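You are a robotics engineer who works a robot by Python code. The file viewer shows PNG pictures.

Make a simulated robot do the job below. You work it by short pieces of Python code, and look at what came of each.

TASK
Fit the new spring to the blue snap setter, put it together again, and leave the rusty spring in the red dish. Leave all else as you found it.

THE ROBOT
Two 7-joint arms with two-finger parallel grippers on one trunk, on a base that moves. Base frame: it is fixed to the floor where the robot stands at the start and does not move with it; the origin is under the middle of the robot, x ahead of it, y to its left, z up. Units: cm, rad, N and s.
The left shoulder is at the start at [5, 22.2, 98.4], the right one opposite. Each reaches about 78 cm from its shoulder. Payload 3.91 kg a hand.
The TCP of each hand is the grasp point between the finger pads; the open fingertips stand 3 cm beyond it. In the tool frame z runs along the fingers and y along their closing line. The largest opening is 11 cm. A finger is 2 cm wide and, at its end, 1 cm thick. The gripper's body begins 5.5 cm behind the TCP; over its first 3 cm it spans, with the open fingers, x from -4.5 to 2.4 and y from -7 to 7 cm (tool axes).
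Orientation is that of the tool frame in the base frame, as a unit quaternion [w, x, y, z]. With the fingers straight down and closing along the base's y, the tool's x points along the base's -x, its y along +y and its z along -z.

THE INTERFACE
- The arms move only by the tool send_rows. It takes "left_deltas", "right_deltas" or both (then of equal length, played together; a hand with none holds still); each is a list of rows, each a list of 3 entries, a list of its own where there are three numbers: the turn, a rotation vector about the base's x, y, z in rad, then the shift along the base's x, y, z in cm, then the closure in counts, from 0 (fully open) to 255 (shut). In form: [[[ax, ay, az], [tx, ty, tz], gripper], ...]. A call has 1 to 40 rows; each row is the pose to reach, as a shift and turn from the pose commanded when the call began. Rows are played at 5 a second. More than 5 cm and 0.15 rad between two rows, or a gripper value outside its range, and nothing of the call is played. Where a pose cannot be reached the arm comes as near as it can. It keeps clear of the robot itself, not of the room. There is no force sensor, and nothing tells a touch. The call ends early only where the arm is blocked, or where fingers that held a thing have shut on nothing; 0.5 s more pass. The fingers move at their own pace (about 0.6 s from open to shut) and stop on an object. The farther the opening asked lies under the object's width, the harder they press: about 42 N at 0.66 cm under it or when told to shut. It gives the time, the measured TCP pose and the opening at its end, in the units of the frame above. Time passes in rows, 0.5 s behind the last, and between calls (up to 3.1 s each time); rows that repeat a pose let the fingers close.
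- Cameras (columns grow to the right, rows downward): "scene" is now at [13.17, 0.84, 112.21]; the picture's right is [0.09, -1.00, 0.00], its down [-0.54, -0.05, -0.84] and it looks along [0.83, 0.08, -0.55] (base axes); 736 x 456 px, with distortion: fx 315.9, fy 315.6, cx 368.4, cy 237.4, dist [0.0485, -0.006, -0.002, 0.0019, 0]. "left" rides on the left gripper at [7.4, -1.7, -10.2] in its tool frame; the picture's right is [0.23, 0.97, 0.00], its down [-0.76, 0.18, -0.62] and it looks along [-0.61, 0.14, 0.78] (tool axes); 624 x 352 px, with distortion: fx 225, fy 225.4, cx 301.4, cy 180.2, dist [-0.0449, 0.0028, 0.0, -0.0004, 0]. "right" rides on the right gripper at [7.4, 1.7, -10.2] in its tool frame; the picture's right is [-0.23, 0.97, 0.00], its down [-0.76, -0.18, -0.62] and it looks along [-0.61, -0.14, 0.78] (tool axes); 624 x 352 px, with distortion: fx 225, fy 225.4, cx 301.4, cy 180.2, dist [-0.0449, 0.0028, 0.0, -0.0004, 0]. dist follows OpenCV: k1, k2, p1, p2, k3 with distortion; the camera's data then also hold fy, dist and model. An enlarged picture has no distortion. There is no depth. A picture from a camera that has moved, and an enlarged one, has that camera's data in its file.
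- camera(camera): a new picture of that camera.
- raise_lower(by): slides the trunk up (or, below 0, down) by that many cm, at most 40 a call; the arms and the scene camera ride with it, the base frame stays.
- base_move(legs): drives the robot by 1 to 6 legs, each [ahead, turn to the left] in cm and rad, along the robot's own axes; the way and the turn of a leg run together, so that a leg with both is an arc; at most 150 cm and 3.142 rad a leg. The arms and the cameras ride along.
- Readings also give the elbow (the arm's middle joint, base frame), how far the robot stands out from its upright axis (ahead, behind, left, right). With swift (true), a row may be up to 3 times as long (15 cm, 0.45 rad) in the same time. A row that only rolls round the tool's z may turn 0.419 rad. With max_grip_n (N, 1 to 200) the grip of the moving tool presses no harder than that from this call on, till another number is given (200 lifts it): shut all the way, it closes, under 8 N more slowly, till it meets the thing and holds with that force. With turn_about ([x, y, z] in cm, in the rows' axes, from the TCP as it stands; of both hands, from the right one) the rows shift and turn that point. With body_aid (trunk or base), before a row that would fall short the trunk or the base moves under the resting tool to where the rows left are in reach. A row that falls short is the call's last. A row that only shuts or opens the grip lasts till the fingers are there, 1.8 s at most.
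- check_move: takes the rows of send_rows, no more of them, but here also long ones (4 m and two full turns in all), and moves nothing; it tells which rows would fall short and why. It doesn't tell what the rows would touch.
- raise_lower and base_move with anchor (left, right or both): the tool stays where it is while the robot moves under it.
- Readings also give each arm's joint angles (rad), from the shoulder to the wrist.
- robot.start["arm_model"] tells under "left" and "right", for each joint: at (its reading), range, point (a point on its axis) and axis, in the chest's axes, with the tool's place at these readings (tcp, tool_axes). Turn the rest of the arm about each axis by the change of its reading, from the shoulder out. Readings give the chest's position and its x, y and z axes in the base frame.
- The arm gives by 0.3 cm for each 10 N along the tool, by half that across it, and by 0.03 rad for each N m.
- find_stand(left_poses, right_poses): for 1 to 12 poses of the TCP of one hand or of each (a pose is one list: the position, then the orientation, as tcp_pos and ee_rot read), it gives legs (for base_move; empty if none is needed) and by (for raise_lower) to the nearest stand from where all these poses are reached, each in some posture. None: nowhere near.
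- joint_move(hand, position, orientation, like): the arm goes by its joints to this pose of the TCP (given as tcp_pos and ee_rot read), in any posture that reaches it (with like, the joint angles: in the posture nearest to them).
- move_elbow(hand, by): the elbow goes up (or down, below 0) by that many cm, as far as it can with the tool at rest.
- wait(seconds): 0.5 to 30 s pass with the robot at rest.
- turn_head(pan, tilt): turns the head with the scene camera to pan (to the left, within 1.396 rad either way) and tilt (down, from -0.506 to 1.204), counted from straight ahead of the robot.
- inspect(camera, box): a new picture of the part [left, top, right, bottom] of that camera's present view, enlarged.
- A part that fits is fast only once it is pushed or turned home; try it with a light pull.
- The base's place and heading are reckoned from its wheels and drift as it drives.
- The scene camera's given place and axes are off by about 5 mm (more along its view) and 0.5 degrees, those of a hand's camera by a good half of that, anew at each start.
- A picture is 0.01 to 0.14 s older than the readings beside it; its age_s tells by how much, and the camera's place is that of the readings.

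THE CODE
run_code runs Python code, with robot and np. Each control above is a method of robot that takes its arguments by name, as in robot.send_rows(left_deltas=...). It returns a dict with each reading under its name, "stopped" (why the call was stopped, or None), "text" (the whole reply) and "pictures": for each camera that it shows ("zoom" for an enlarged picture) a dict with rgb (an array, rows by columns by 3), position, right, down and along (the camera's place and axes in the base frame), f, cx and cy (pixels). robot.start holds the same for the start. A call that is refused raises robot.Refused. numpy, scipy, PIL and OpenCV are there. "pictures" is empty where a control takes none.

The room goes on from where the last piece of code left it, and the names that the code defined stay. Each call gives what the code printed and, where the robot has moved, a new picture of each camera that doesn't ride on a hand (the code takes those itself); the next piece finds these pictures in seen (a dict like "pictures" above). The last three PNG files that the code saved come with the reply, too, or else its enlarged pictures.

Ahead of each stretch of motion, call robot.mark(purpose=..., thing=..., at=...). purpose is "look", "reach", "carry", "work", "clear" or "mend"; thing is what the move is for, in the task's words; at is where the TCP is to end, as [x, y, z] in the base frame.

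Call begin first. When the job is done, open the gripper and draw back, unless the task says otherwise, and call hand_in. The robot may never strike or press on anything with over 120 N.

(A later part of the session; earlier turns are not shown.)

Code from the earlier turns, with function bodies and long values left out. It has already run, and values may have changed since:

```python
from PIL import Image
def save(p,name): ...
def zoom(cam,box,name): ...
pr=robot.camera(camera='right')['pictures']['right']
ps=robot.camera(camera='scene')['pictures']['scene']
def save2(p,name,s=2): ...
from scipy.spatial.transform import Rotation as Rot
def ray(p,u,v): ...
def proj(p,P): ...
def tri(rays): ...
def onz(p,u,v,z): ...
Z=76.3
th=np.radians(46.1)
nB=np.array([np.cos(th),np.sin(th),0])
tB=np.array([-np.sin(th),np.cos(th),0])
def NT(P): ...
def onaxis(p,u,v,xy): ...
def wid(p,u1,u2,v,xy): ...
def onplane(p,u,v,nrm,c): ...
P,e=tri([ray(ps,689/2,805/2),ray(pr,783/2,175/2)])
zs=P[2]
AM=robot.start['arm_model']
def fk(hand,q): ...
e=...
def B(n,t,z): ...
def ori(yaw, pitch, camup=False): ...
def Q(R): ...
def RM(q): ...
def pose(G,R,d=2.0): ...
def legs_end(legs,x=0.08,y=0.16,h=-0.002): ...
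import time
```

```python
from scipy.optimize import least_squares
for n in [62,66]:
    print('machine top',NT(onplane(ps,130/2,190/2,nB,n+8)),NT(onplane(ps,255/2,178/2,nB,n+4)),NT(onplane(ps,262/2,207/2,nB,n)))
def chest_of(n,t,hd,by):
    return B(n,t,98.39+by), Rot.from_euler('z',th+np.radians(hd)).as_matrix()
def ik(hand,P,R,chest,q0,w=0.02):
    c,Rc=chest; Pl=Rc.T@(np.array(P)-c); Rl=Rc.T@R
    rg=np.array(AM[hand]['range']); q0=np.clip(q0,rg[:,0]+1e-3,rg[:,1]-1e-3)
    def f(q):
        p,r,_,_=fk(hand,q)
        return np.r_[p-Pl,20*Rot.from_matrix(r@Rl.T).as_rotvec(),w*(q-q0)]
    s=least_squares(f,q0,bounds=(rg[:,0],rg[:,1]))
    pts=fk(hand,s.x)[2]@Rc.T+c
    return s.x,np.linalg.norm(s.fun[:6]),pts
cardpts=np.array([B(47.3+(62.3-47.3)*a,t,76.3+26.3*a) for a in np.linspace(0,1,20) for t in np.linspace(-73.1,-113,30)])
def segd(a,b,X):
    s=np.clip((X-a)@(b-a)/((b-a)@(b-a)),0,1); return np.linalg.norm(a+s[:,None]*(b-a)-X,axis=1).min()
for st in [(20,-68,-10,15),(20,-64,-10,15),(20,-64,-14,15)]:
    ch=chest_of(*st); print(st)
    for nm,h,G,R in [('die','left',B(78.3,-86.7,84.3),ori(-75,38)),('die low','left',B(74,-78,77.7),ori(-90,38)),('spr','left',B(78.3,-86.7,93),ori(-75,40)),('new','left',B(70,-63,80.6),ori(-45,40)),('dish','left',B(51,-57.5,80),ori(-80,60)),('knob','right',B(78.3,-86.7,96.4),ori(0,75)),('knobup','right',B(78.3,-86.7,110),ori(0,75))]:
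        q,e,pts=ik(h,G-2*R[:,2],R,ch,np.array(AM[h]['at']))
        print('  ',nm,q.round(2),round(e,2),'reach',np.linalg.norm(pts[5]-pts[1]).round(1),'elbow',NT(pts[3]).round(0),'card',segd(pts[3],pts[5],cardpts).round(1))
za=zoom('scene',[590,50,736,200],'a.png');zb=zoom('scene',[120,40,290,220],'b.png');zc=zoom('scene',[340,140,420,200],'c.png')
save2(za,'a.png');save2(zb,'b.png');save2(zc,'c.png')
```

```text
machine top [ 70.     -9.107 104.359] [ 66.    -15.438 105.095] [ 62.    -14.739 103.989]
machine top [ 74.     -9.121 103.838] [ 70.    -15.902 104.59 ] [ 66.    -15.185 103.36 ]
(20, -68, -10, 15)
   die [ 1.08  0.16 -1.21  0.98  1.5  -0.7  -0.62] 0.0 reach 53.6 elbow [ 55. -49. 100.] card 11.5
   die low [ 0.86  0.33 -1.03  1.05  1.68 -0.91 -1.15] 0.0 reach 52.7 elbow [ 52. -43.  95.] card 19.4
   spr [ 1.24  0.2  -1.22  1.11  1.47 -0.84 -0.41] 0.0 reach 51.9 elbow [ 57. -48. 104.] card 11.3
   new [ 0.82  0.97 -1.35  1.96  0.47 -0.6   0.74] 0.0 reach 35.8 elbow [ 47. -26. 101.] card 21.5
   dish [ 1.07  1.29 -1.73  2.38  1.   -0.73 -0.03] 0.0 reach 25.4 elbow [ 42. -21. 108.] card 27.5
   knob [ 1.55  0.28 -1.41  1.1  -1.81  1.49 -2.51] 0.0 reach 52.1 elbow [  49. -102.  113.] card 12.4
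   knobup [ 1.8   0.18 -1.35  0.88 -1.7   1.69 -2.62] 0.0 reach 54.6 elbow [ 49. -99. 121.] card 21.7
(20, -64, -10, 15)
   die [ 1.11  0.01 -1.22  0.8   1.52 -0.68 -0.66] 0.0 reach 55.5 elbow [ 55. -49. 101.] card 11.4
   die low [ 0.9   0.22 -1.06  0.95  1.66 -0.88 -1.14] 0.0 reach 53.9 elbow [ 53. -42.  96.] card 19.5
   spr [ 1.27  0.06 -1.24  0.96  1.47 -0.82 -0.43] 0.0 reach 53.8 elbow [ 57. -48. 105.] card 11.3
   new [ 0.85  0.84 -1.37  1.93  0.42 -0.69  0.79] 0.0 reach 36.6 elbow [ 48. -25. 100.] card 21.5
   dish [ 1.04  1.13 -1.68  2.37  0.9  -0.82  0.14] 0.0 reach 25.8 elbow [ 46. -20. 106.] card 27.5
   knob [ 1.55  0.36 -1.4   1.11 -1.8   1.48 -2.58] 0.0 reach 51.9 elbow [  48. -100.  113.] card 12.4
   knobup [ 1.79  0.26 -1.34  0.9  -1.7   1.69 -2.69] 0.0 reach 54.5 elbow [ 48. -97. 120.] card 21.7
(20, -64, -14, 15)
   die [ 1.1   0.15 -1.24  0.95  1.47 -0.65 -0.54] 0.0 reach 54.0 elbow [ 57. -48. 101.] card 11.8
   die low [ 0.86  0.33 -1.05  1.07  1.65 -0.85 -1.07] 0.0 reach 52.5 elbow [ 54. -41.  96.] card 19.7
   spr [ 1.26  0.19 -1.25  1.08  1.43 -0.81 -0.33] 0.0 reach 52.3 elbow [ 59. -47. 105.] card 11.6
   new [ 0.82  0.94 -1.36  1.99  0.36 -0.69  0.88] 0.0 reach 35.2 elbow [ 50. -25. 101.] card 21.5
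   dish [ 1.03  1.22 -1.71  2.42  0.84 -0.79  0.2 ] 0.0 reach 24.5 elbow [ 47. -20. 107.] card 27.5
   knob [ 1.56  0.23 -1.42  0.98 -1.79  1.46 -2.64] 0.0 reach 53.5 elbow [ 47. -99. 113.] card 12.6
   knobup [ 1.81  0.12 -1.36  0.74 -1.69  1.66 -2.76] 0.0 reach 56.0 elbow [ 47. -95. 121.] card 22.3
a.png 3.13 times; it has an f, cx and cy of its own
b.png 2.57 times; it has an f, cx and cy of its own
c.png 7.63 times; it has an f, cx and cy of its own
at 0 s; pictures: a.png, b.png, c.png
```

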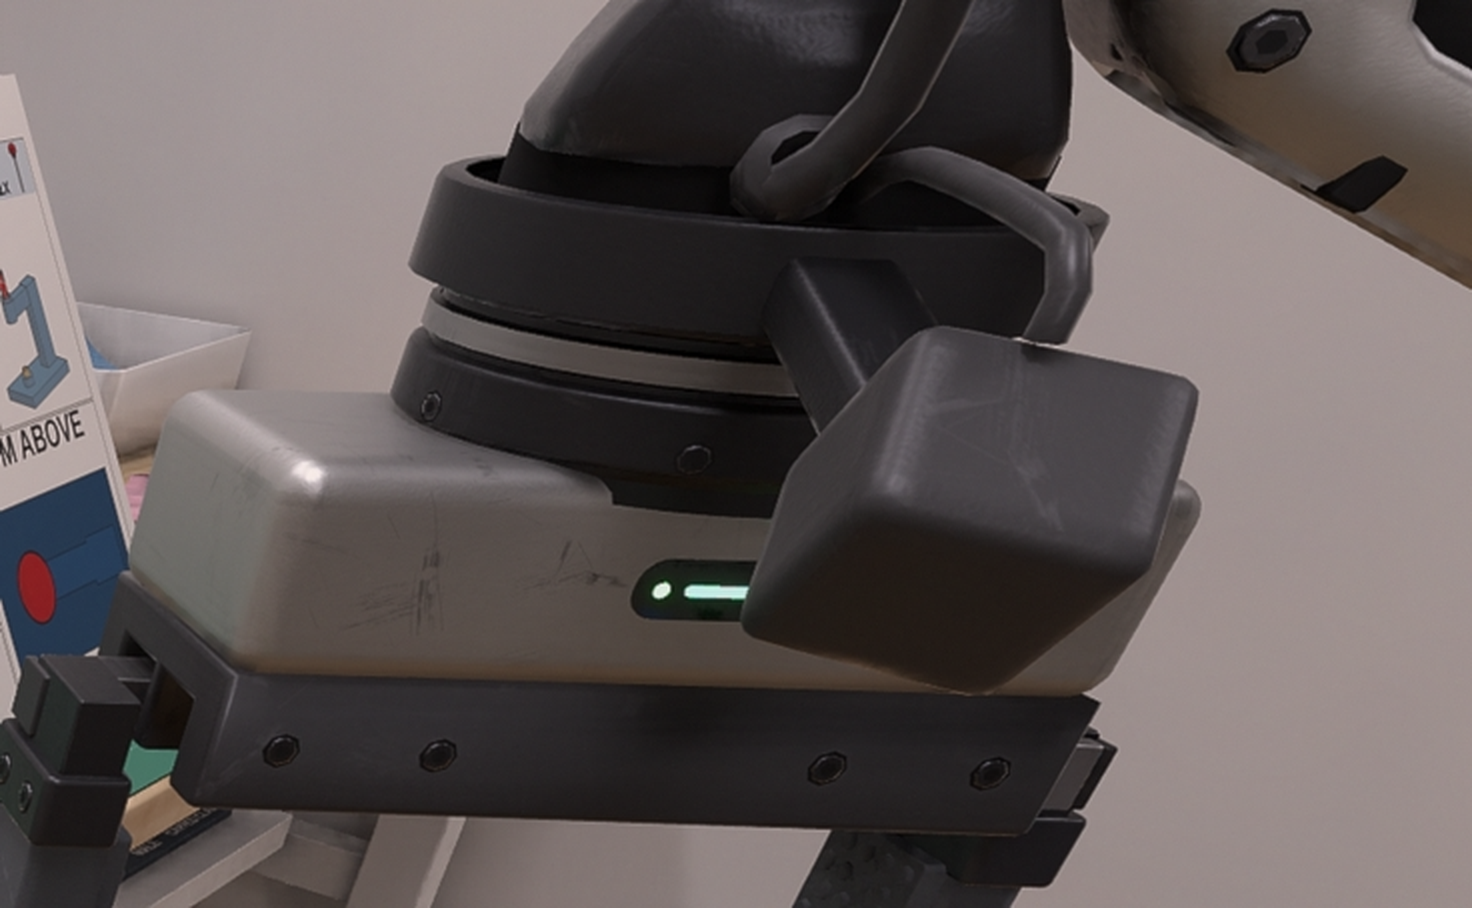

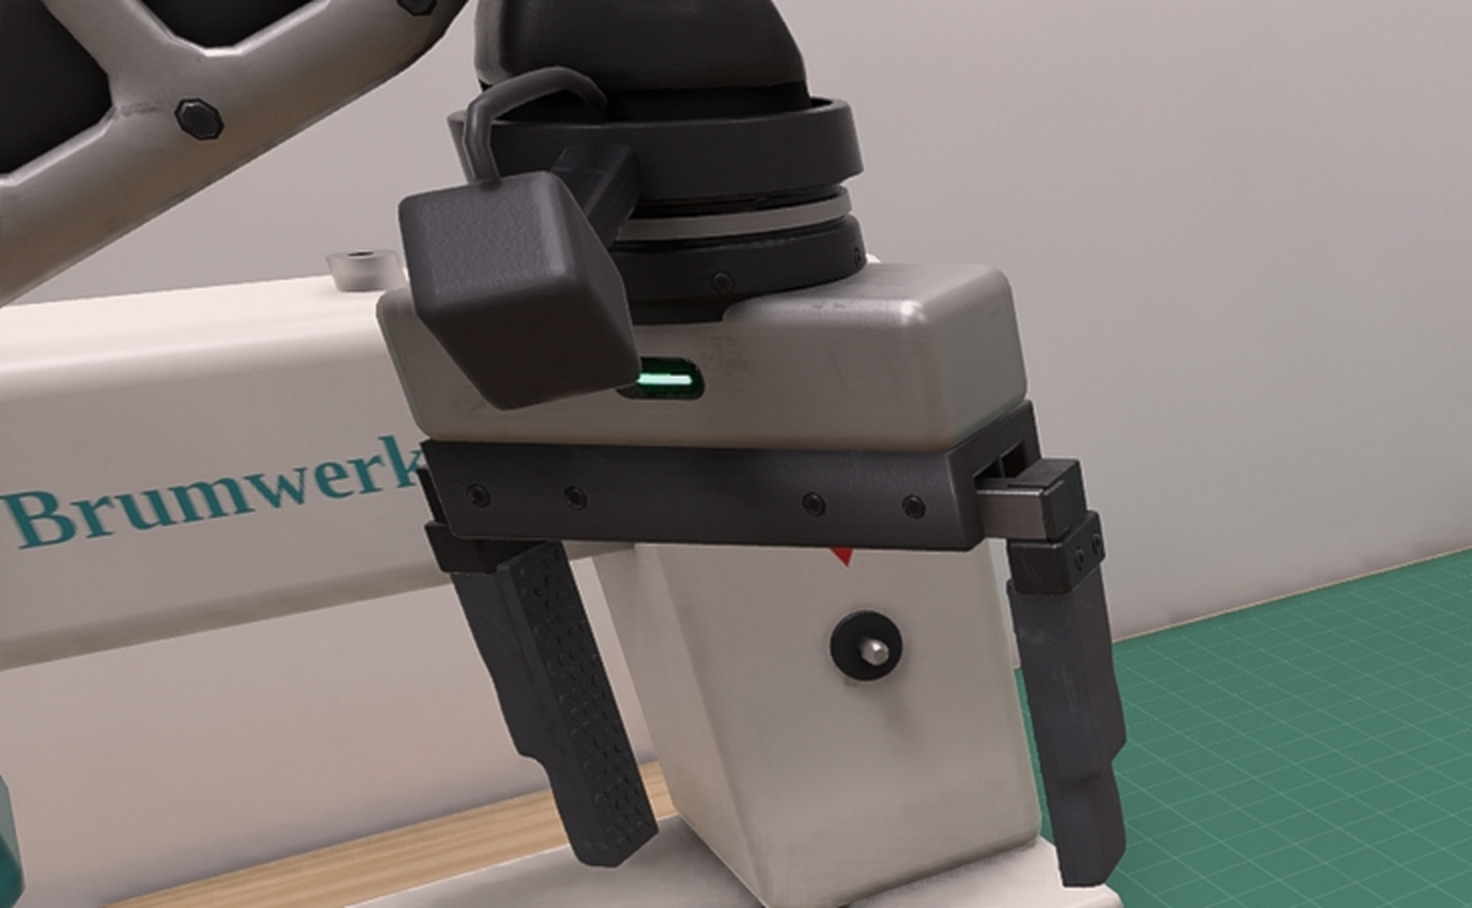

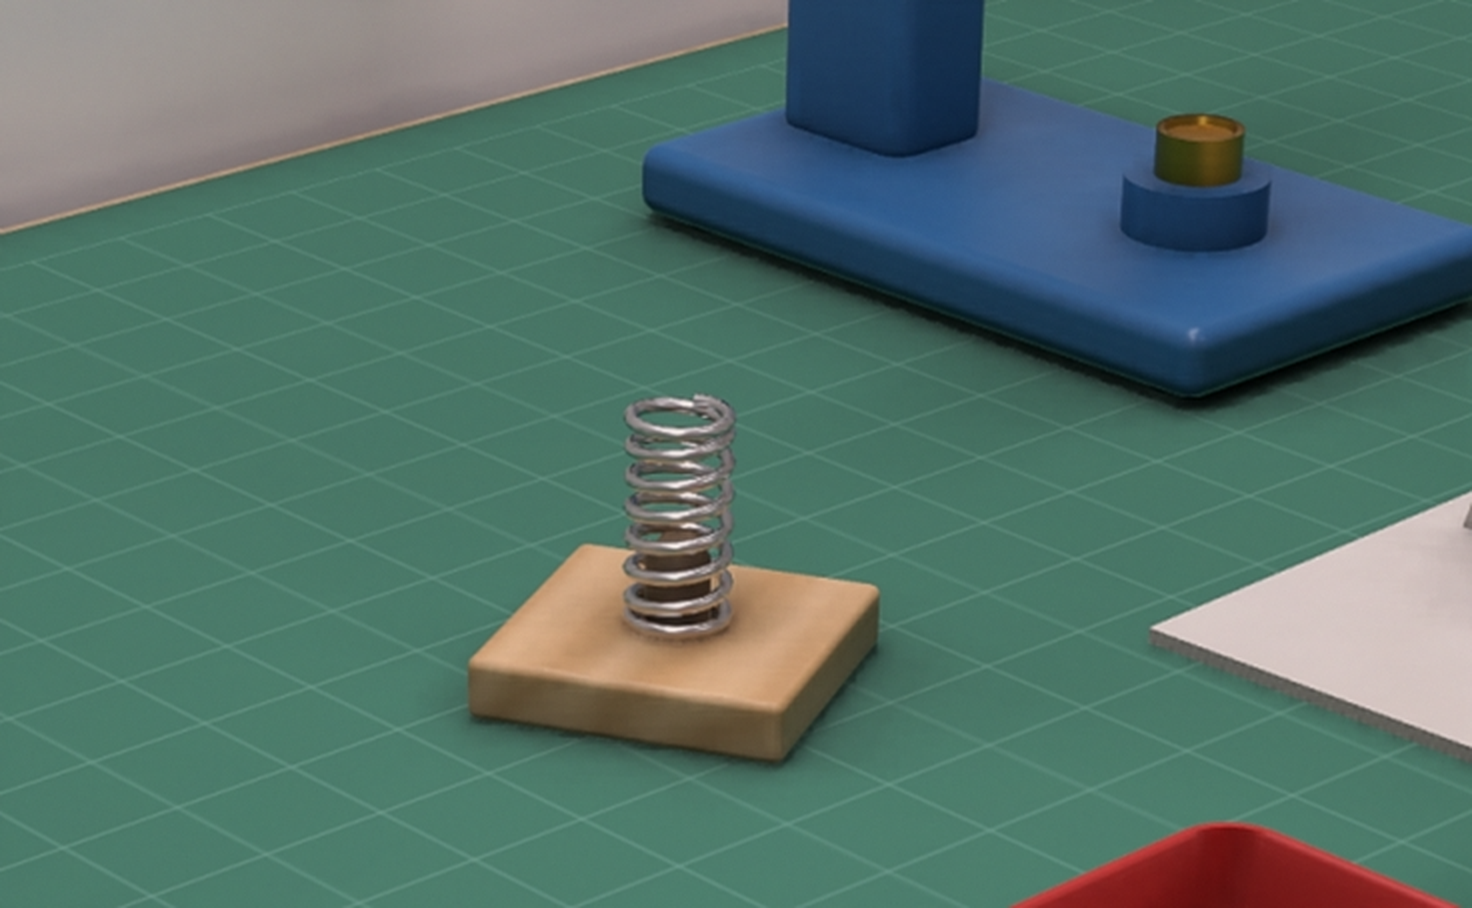

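```python
for uv in [(10,40),(0,290),(300,0),(600,0),(850,0)]: print(uv,onz(pr,uv[0]/2,uv[1]/2,0),NT(onz(pr,uv[0]/2,uv[1]/2,0)))
from scipy.optimize import fsolve
tg=B(20,-71,0);hf=th-np.radians(10);rr=20
def f(v):
    h1,a=v; return [0.08+a*np.cos(h1)+rr*(np.sin(hf)-np.sin(h1))-tg[0],0.16+a*np.sin(h1)-rr*(np.cos(hf)-np.cos(h1))-tg[1]]
h1,a=fsolve(f,[-0.6,50]); legs=[[0,float(h1+0.002)],[float(a),0],[float(rr*(hf-h1)),float(hf-h1)]]; print(legs,legs_end(legs))
# new spring size
c=(onz(zc,470/2,718/2,Z)+onz(zc,879/2,643/2,Z))/2; print('block centre',NT(c))
for k,(u,v) in {'top':(680,412),'bot':(678,625),'peg':(678,535)}.items(): print(k,onaxis(zc,u/2,v/2,c[:2])-[0,0,Z])
print(wid(zc,625/2,735/2,470/2,c[:2]))
zd=zoom('scene',[400,112,428,160],'a.png');save2(zd,'a.png')
ze=zoom('scene',[452,140,484,190],'b.png');save2(ze,'b.png')
```

```text
(10, 40) [   7.156 -133.563    0.   ] [-91.277 -97.769   0.   ]
(0, 290) [  51.529 -197.255    0.   ] [-106.402 -173.906    0.   ]
(300, 0) [ 18.682 -70.548   0.   ] [-37.879 -62.379   0.   ]
(600, 0) [ 32.68  -15.658   0.   ] [ 11.378 -34.405   0.   ]
(850, 0) [42.665 30.387  0.   ] [51.48  -9.672  0.   ]
[[0, -0.7007706308763443], [52.730911547309624, 0], [26.656689816925944, 1.3328344908462972]] (array([ 20., -71.]), np.float64(-10.000000000000002))
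block centre [ 70.232 -64.17   76.3  ]
top [94.935  6.139  5.117]
bot [94.937  6.121  1.076]
peg [94.935  6.144  2.808]
1.963056254050109
a.png 9.60 times; it has an f, cx and cy of its own
b.png 9.18 times; it has an f, cx and cy of its own
at 0 s; pictures: a.png, b.png
```

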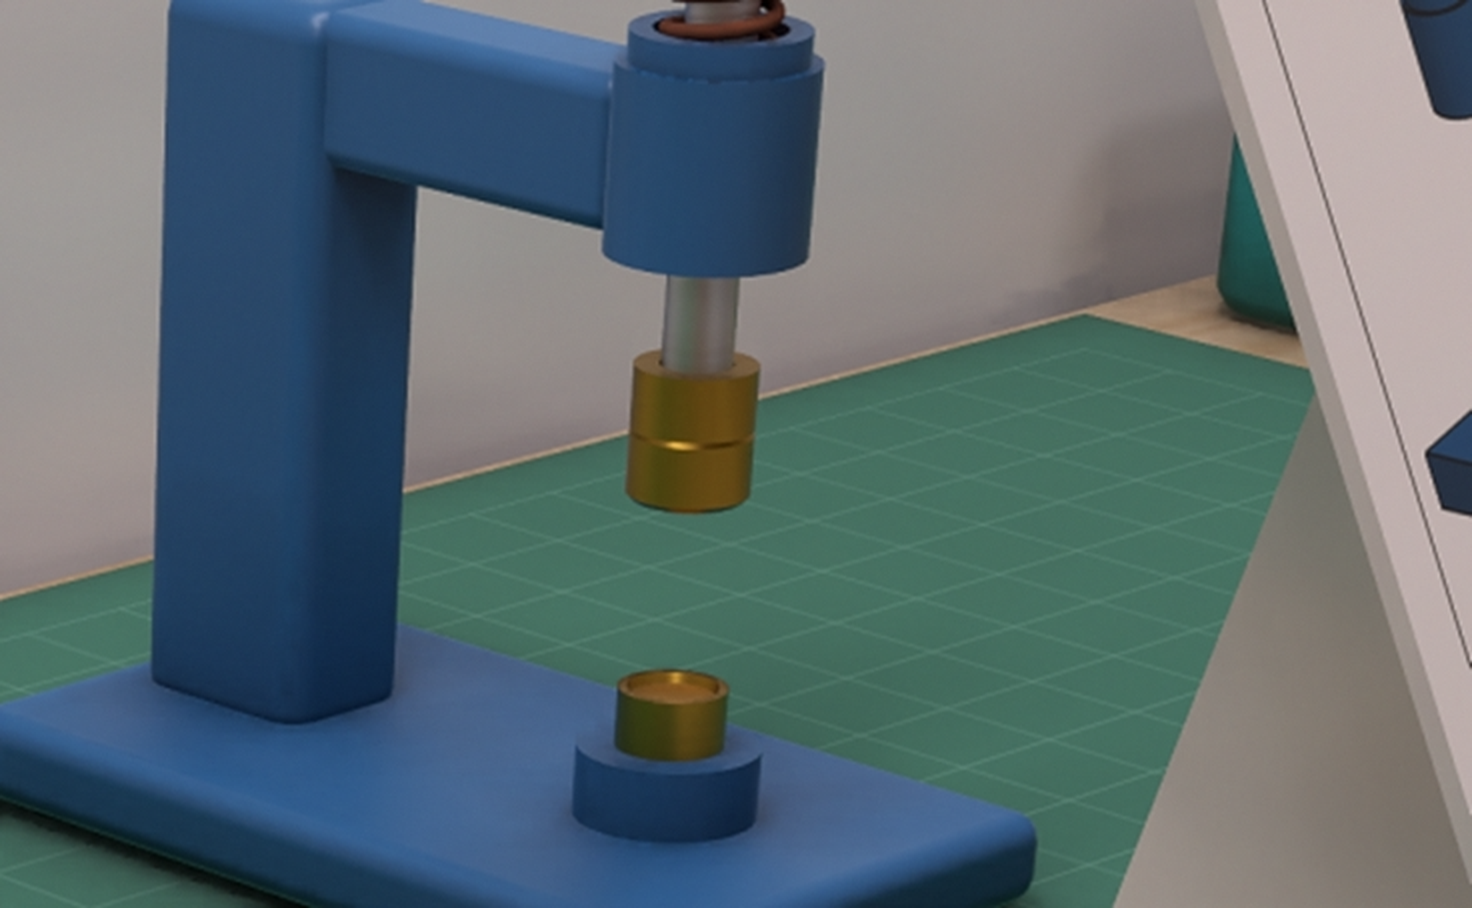

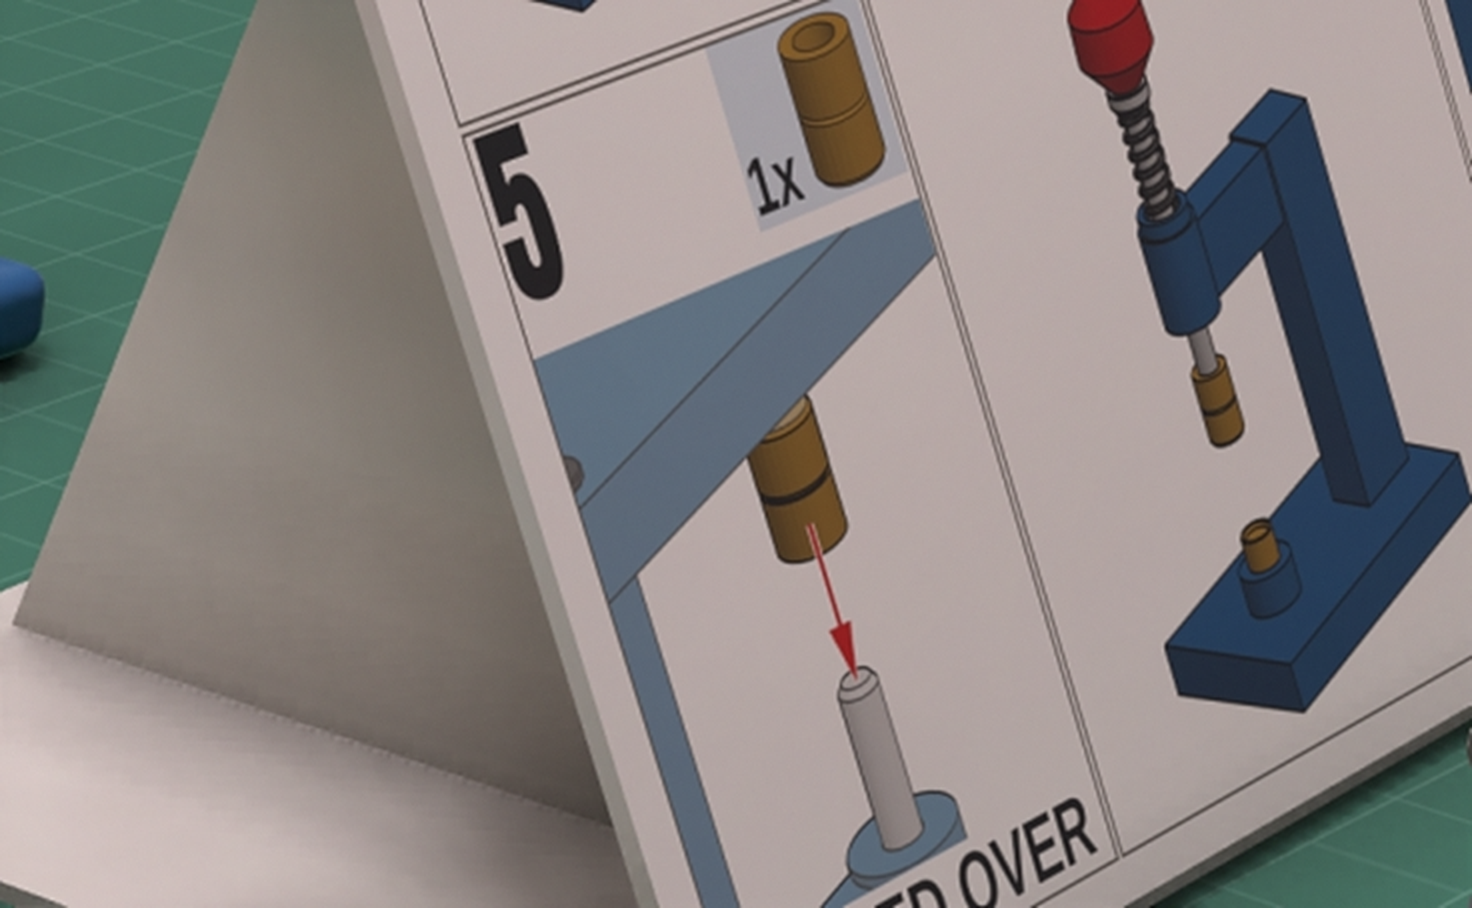

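```python
def show(r):
    global S
    S=r
    print('t',r['time'],'stopped',r['stopped'])
    for h in ('left','right'):
        if h+'_tcp_pos' in r: print(' ',h,'NT',NT(np.array(r[h+'_tcp_pos'])).round(2),'xyz',r[h+'_tcp_pos'],'open',r[h+'_opening'],'q',np.array(r[h+'_joint angles']).round(2),'elbow',NT(np.array(r[h+'_elbow'])).round(1))
    print('  chest',r.get('chest position'))
c_,Rc_=chest_of(20,-71,-10,20)
robot.mark(purpose='reach',thing='blue snap setter',at=[float(v) for v in c_+Rc_@np.array([42,-17.4,-3.2])])
r=robot.raise_lower(by=20); show(r)
zup=zoom('scene',[340,130,460,250],'a.png')
r=robot.base_move(legs=legs); show(r); print(r['text'])
```

```text
t 3.0 stopped None
  left NT [ 47.48 -18.88 116.05] xyz [46.53, 21.12, 116.05] open 11.0 q [ 1.73  0.7  -1.24  1.54  1.69 -2.01  0.89] elbow [ 48.6   7.3 122.6]
  right NT [ 16.4  -42.58 115.31] xyz [42.05, -17.71, 115.31] open 11.02 q [ 1.68  0.7  -1.18  1.75 -1.39  2.01 -2.03] elbow [ -9.  -48.4 121.8]
  chest [-0.01, 0.04, 118.15]
a.png 3.81 times; it has an f, cx and cy of its own
t 11.4 stopped None
  left NT [ 67.23 -59.39 116.22] xyz [89.41, 7.26, 116.22] open 11.0 q [ 1.73  0.7  -1.24  1.54  1.69 -2.01  0.89] elbow [ 53.1 -37.6 122.6]
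  right NT [ 56.06 -96.56 115.22] xyz [108.45, -26.56, 115.22] open 11.02 q [ 1.68  0.7  -1.18  1.75 -1.39  2.01 -2.03] elbow [  39.  -116.2  121.4]
  chest [64.08, -36.96, 118.24]
time: 11.4
left_tcp_pos: [89.41, 7.26, 116.22]
left_ee_rot: [0.0, -0.308, 0.951, 0.0]
left_opening: 11.0
left_joint angles: [1.731, 0.702, -1.236, 1.543, 1.693, -2.011, 0.888]
left_elbow: [63.9, 12.21, 122.58]
right_tcp_pos: [108.45, -26.56, 115.22]
right_ee_rot: [0.0, -0.307, 0.952, 0.0]
right_opening: 11.02
right_joint angles: [1.682, 0.695, -1.176, 1.751, -1.388, 2.011, -2.028]
right_elbow: [110.81, -52.46, 121.35]
trunk travel left (down, up): [-42.4, 5.9]
robot x, y, heading: [64.0, -36.75, 0.624]
stands out: [51.2, 29.3, 47.1, 46.9]
chest position: [64.08, -36.96, 118.24]
chest axes: [[0.8108, 0.5854, 0.0001], [-0.5854, 0.8108, 0.0001], [0.0, -0.0001, 1.0]]
head pan, tilt: [0.091, 0.578]
at 11 s; pictures: scene, a.png
```

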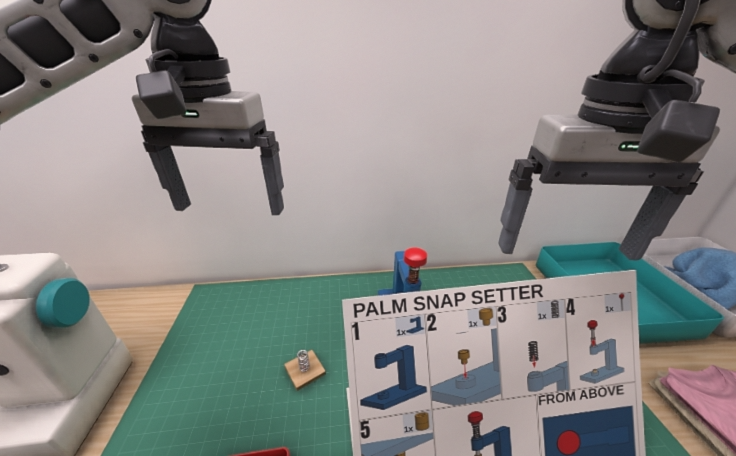

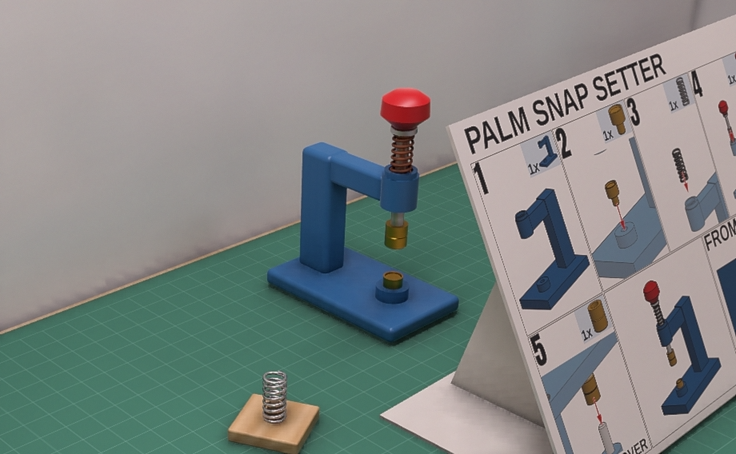

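```python
robot.mark(purpose='look',thing='snap setter, new spring and red dish',at=S['left_tcp_pos'])
r=robot.turn_head(pan=0.091,tilt=0.88); show(r)
ps1=robot.camera(camera='scene')['pictures']['scene'];pl1=robot.camera(camera='left')['pictures']['left'];pr1=robot.camera(camera='right')['pictures']['right']
save2(ps1,'s.png');save2(pl1,'l.png');save2(pr1,'r.png')
print(NT(ps1['position']))
```

```text
t 12.6 stopped None
  left NT [ 67.25 -59.38 116.23] xyz [89.42, 7.28, 116.23] open 11.0 q [ 1.73  0.7  -1.24  1.54  1.69 -2.01  0.89] elbow [ 53.1 -37.6 122.6]
  right NT [ 56.09 -96.56 115.22] xyz [108.47, -26.54, 115.22] open 11.02 q [ 1.68  0.7  -1.18  1.75 -1.39  2.01 -2.03] elbow [  39.  -116.2  121.4]
  chest [64.1, -36.94, 118.24]
[ 29.599 -73.244 129.42 ]
at 13 s; pictures: scene, s.png, l.png, r.png
```

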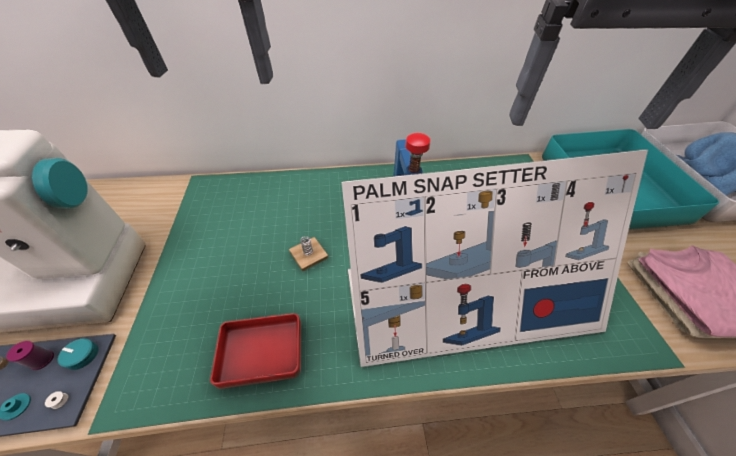

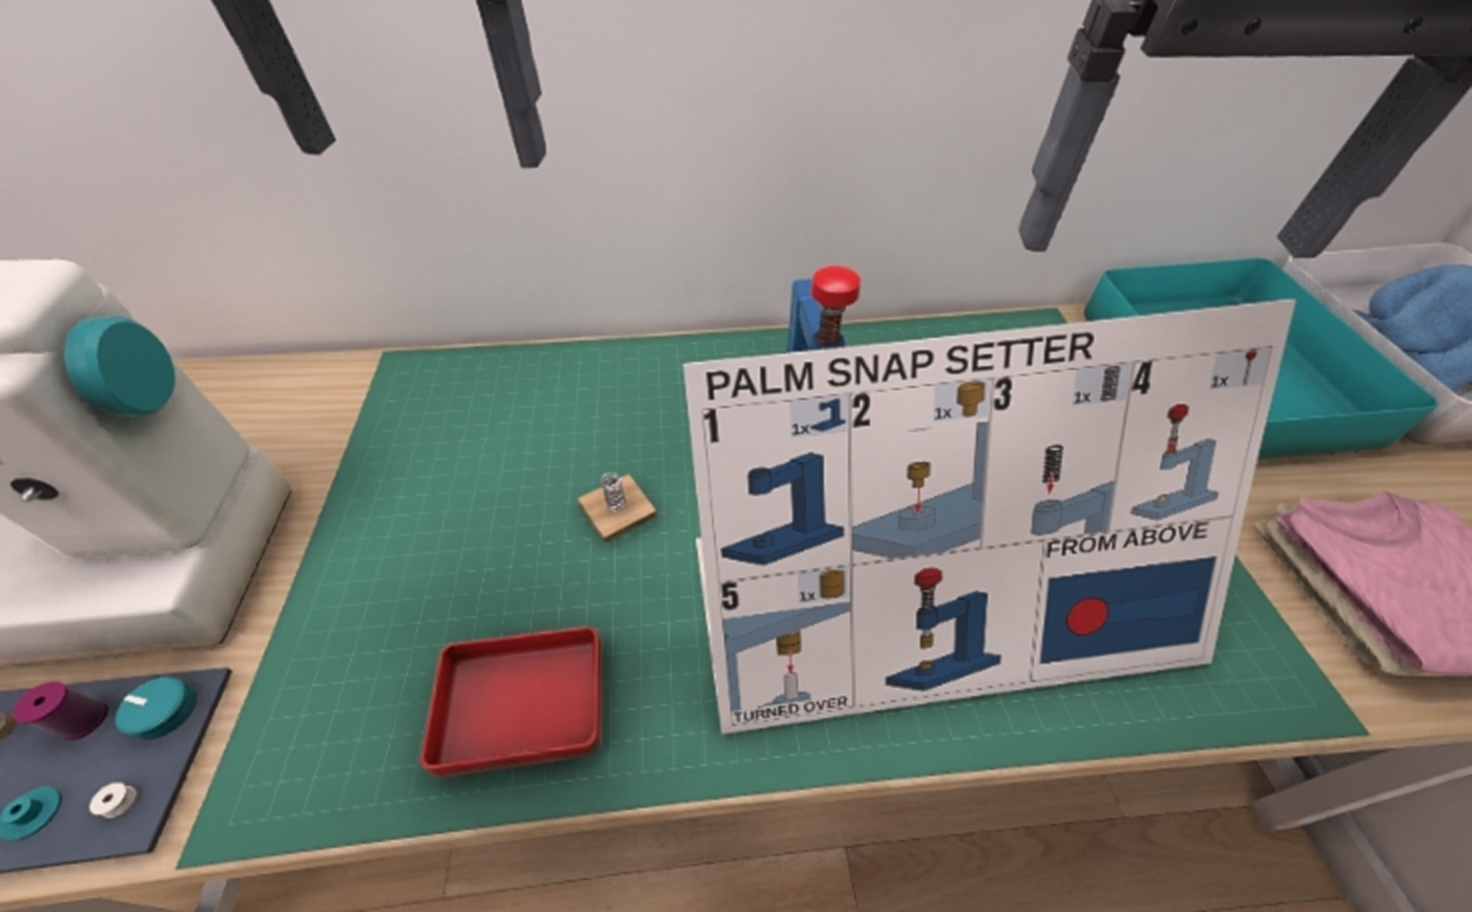

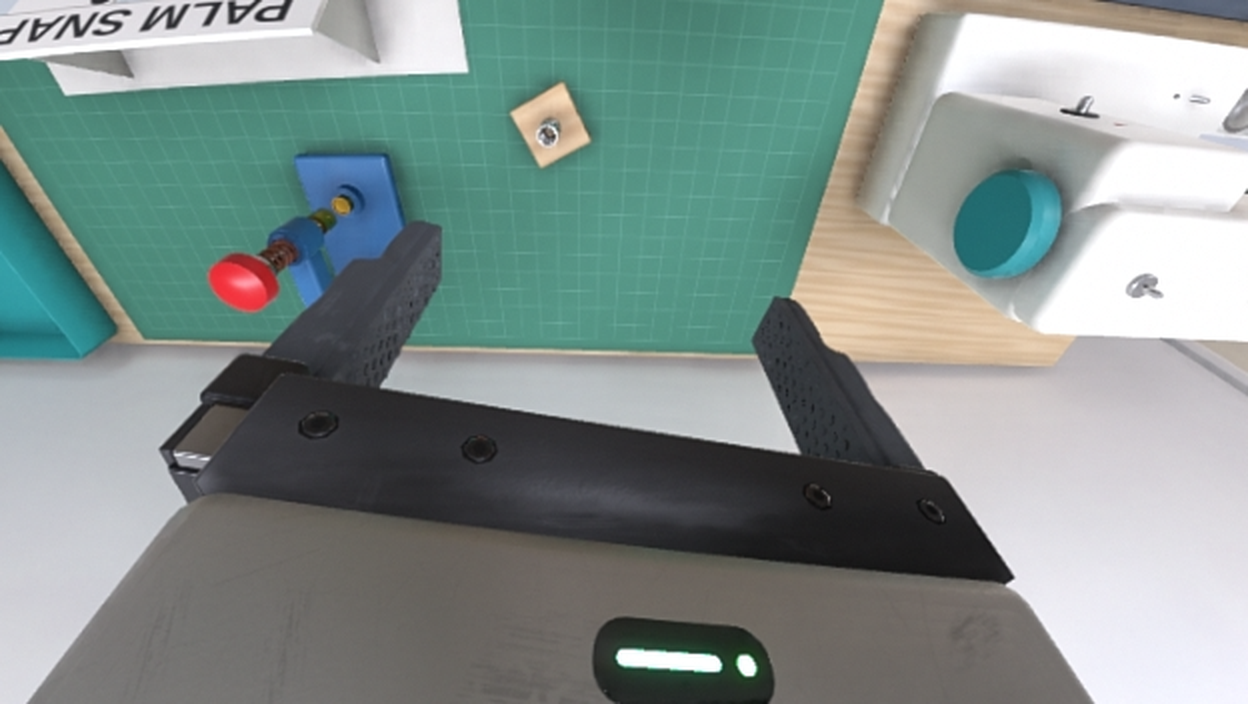

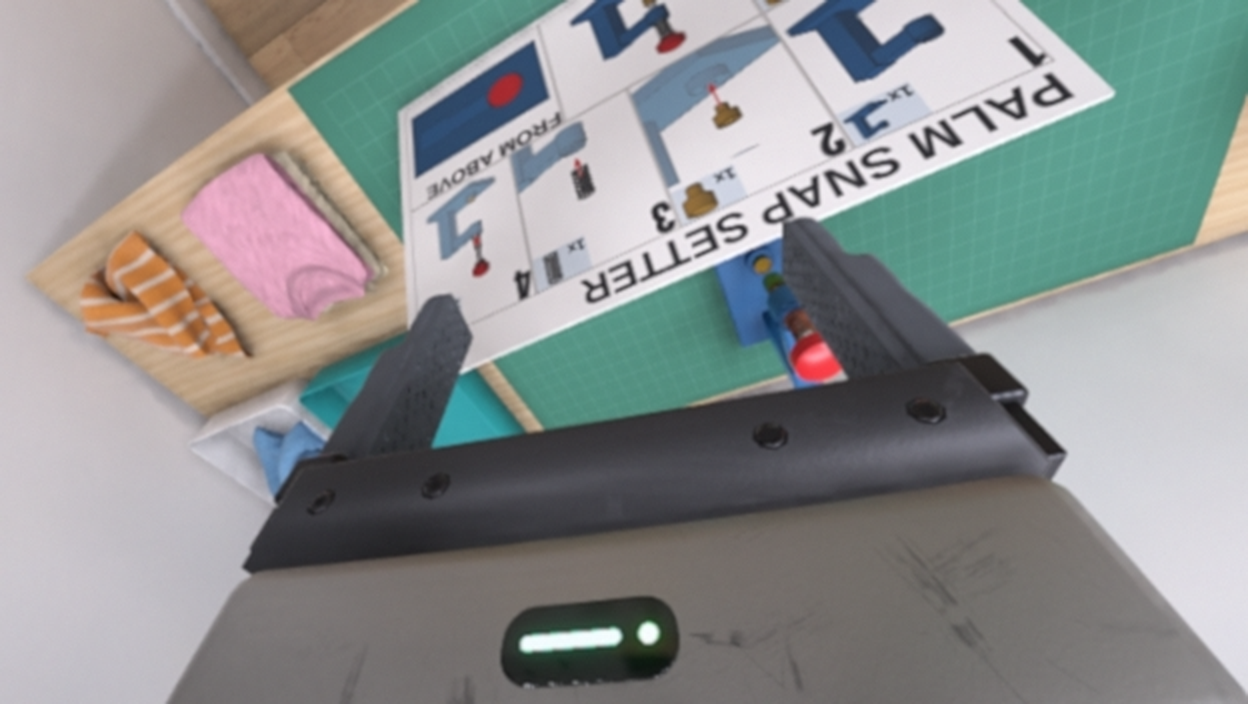

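```python
zl1=zoom('left',[95,68,215,162],'l.png');zr1=zoom('right',[350,115,440,200],'r.png');zs1=zoom('scene',[385,122,450,185],'s.png')
save2(zl1,'l.png');save2(zr1,'r.png');save2(zs1,'s.png')
P,e=tri([ray(ps1,684/2,364/2),ray(pl1,310/2,33/2),ray(pr1,1114/2,94/2)]);print('card corner',NT(P),e)
P,e=tri([ray(ps1,612/2,481/2),ray(pl1,546/2,134/2)]);print('new spring top',NT(P),e)
P,e=tri([ray(ps1,1060/2,309/2),ray(pl1,146/2,340/2)]);print('mat corner',NT(P),e)
P,e=tri([ray(ps1,697/2,539/2),ray(pl1,468/2,72/2)]);print('card foot',NT(P),e)
```

```text
l.png 3.52 times; it has an f, cx and cy of its own
r.png 4.04 times; it has an f, cx and cy of its own
s.png 7.28 times; it has an f, cx and cy of its own
card corner [ 60.883 -72.595 102.725] [0.08196192671819401, 0.0819204619954312, 0.13662769337735467]
new spring top [ 69.225 -64.552  81.57 ] [0.002992315028453662, 0.0029923150284593973]
mat corner [  99.793 -124.413   75.487] [0.1806061920380501, 0.18060619203804534]
card foot [ 65.082 -72.385  76.592] [0.0005593787037563151, 0.000559378703722572]
at 13 s; pictures: l.png, r.png, s.png
```

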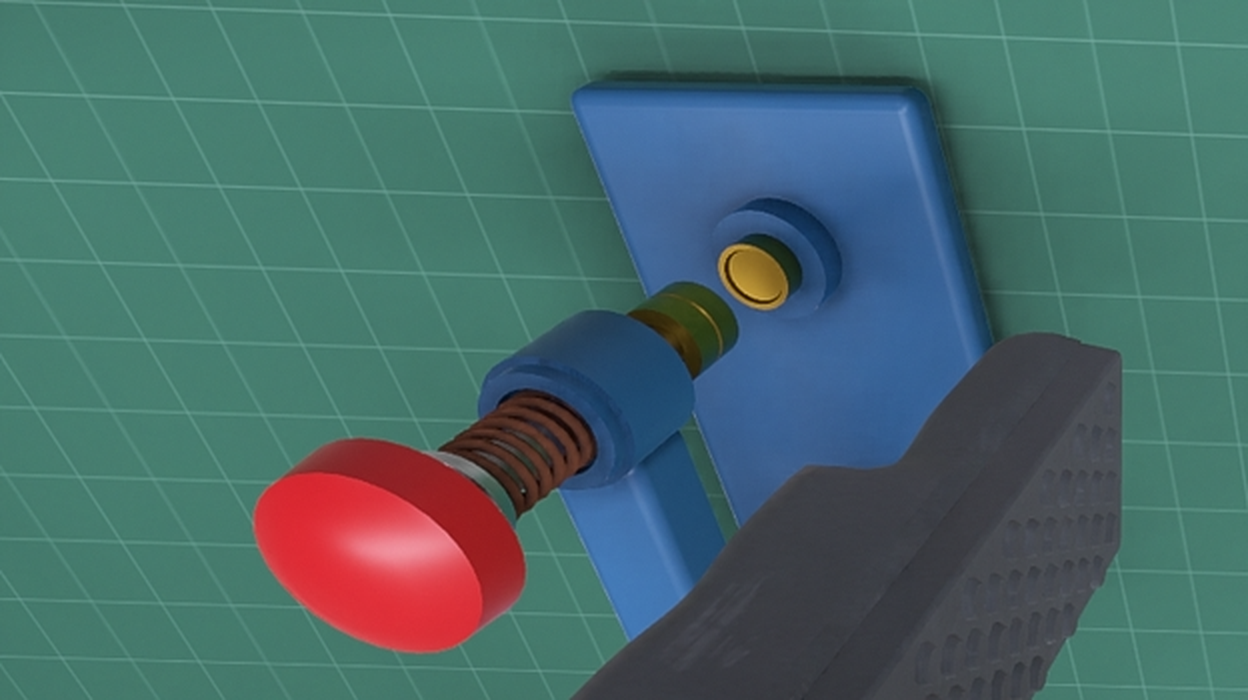

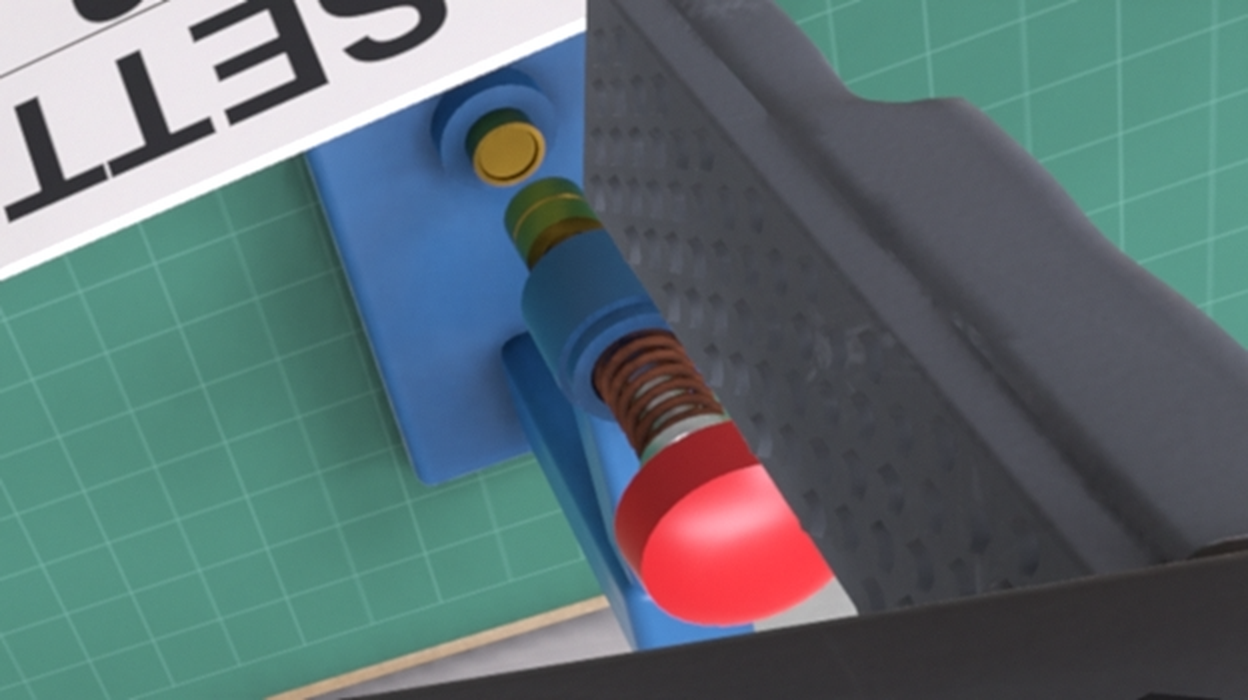

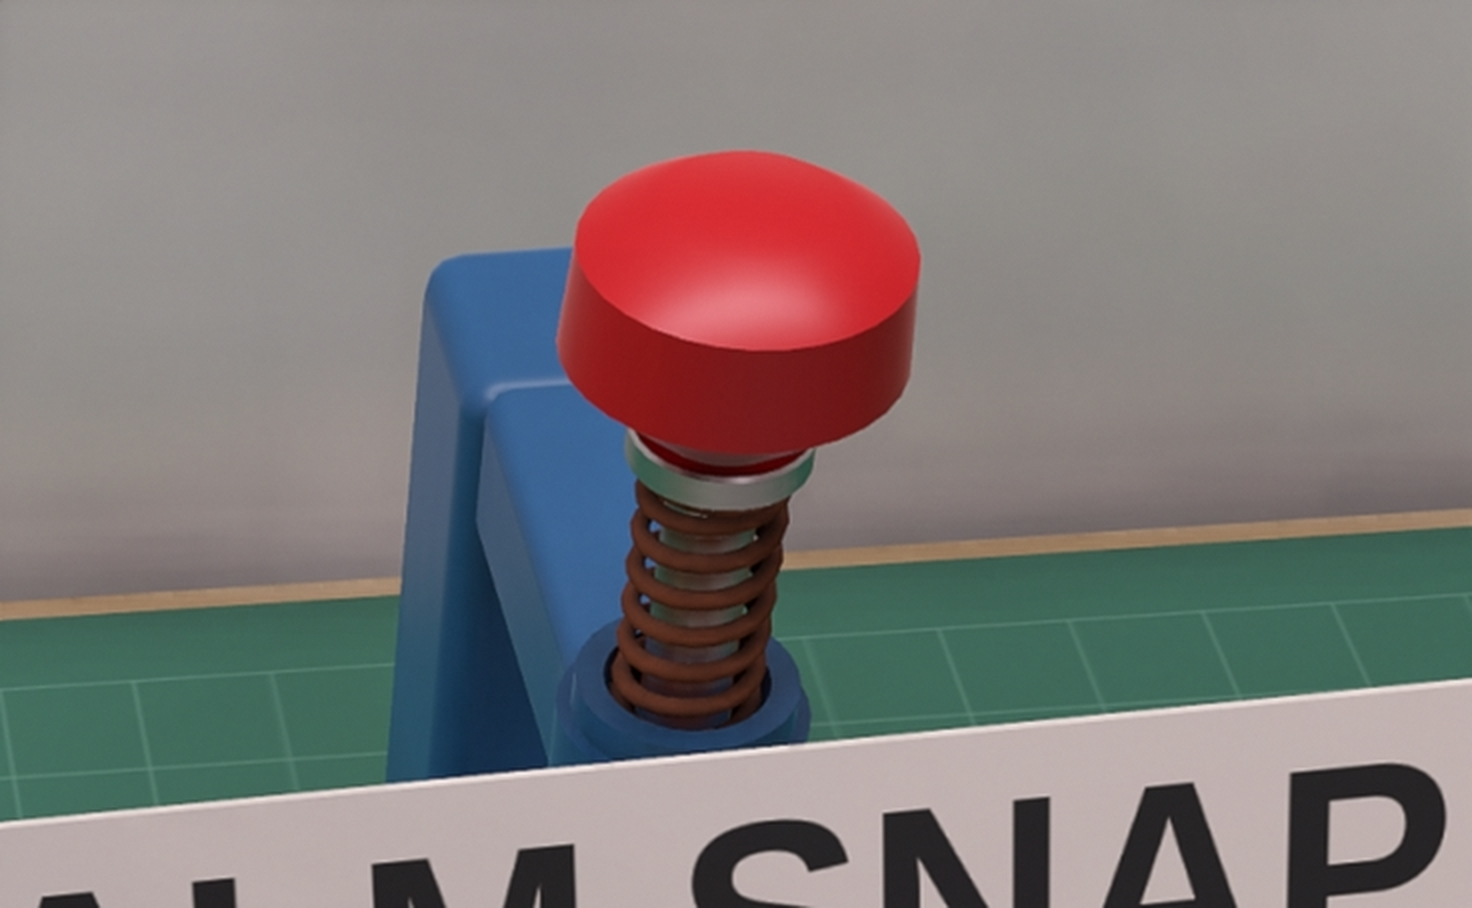

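```python
P,e=tri([ray(zl1,753/2,277/2),ray(zr1,508/2,153/2)]);print('lower die top',NT(P),e)
P,e=tri([ray(zl1,369/2,561/2),ray(zr1,738/2,544/2),ray(zs1,747/2,253/2)]);print('knob cyl top',NT(P),e)
P,e=tri([ray(zl1,548/2,434/2),ray(zr1,637/2,372/2),ray(zs1,688/2,679/2)]);print('seat top',NT(P),e)
from scipy.ndimage import map_coordinates,gaussian_filter
from PIL import ImageDraw
def circ(c,r,angs,nrm=np.array([0,0,1.])):
    nrm=nrm/np.linalg.norm(nrm); a=nB-nrm*(nB@nrm);a/=np.linalg.norm(a);b=np.cross(nrm,a)
    return c+r*(np.cos(angs)[:,None]*a+np.sin(angs)[:,None]*b)
def snap(p,uv,nr,w=4,sig=1.0):
    im=p.get('_f')
    if im is None: im=p['_f']=gaussian_filter(p['rgb'].astype(float),(sig,sig,0))
    s=np.arange(-w,w+.01,.25);out=[];st=[]
    for q,n_ in zip(uv,nr):
        tt=np.array([-n_[1],n_[0]]);pr_=0
        for k in (-1.5,0,1.5):
            X=q+s[:,None]*n_+k*tt
            pr_=pr_+np.stack([map_coordinates(im[...,c],[X[:,1],X[:,0]],order=1,mode='nearest') for c in range(3)],1)/3
        g=np.linalg.norm(np.gradient(gaussian_filter(pr_,(2,0),mode='nearest'),axis=0),axis=1)*4
        i=g.argmax();out.append(q+s[i]*n_);st.append(g[i] if 0<i<len(s)-1 else 0)
    return np.array(out),np.array(st)
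def overlay(p,name,curves=(),pts=(),s=2,crop=None):
    im=Image.fromarray(p['rgb']);im=im.resize((im.width*s,im.height*s),Image.LANCZOS);d=ImageDraw.Draw(im)
    for C in curves:
        for u,v in (np.atleast_2d(proj(p,C))+.5)*s-.5: d.ellipse([u-1,v-1,u+1,v+1],fill=(255,255,0))
    for U in pts:
        for u,v in (np.atleast_2d(U)+.5)*s-.5: d.ellipse([u-1,v-1,u+1,v+1],fill=(255,0,255))
    if crop: im=im.crop(crop)
    im.save(name)
A360=np.linspace(0,2*np.pi,48,endpoint=False)
for k,(u,v) in {'front r':(572,84),'front l':(928,86),'l side':(992,340)}.items(): print(k,NT(onz(zl1,u/2,v/2,76.6)))
for uv in [(443,643),(598,628),(600,752),(421,772)]: print('dish',NT(onz(ps1,uv[0]/2,uv[1]/2,78.6)))
P,e=tri([ray(ps1,130/2,366/2),ray(pl1,998/2,226/2)]);print('handwheel',NT(P),e)
print(NT(onz(pl1,379/2,63/2,76.6)))
```

```text
lower die top [ 77.067 -86.149  80.479] [0.1906882832754633, 0.19068828327546516]
knob cyl top [ 77.085 -86.24   97.364] [0.10296165320132171, 0.2215033165663214, 0.1290075798346639]
seat top [ 77.175 -86.197  90.992] [0.12784501009517465, 0.1572657719416853, 0.030791188890830216]
front r [ 73.265 -91.978  76.6  ]
front l [ 72.783 -81.586  76.6  ]
l side [ 80.417 -81.429  76.6  ]
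dish [ 55.115 -50.478  78.6  ]
dish [ 55.27  -63.431  78.6  ]
dish [ 45.019 -64.141  78.6  ]
dish [ 44.905 -51.048  78.6  ]
handwheel [ 69.456 -32.618  97.91 ] [0.030543744616122293, 0.03054374461611843]
[ 64.604 -80.776  76.6  ]
at 13 s; pictures: none, as the robot has not moved
```

```python
Z=76.6
def bright(p,g=0.55):
    return (255*(p['rgb']/255.)**g).astype(np.uint8)
def stack(ps_,name,g=0.6,s=2):
    im=Image.fromarray(np.vstack([bright(p,g) for p in ps_])); im.resize((im.width*s,im.height*s),Image.LANCZOS).save(name)
fl_a=zoom('left',[175,100,255,155],'l.png');fl_b=zoom('left',[350,140,430,195],'l.png')
fr_a=zoom('right',[185,140,265,195],'r.png');fr_b=zoom('right',[360,100,440,155],'r.png')
stack([fl_a,fl_b],'l.png');stack([fr_a,fr_b],'r.png')
S1=S
```

```text
l.png 6.20 times; it has an f, cx and cy of its own
l.png 6.28 times; it has an f, cx and cy of its own
r.png 6.30 times; it has an f, cx and cy of its own
r.png 6.17 times; it has an f, cx and cy of its own
at 13 s; pictures: l.png, r.png
```

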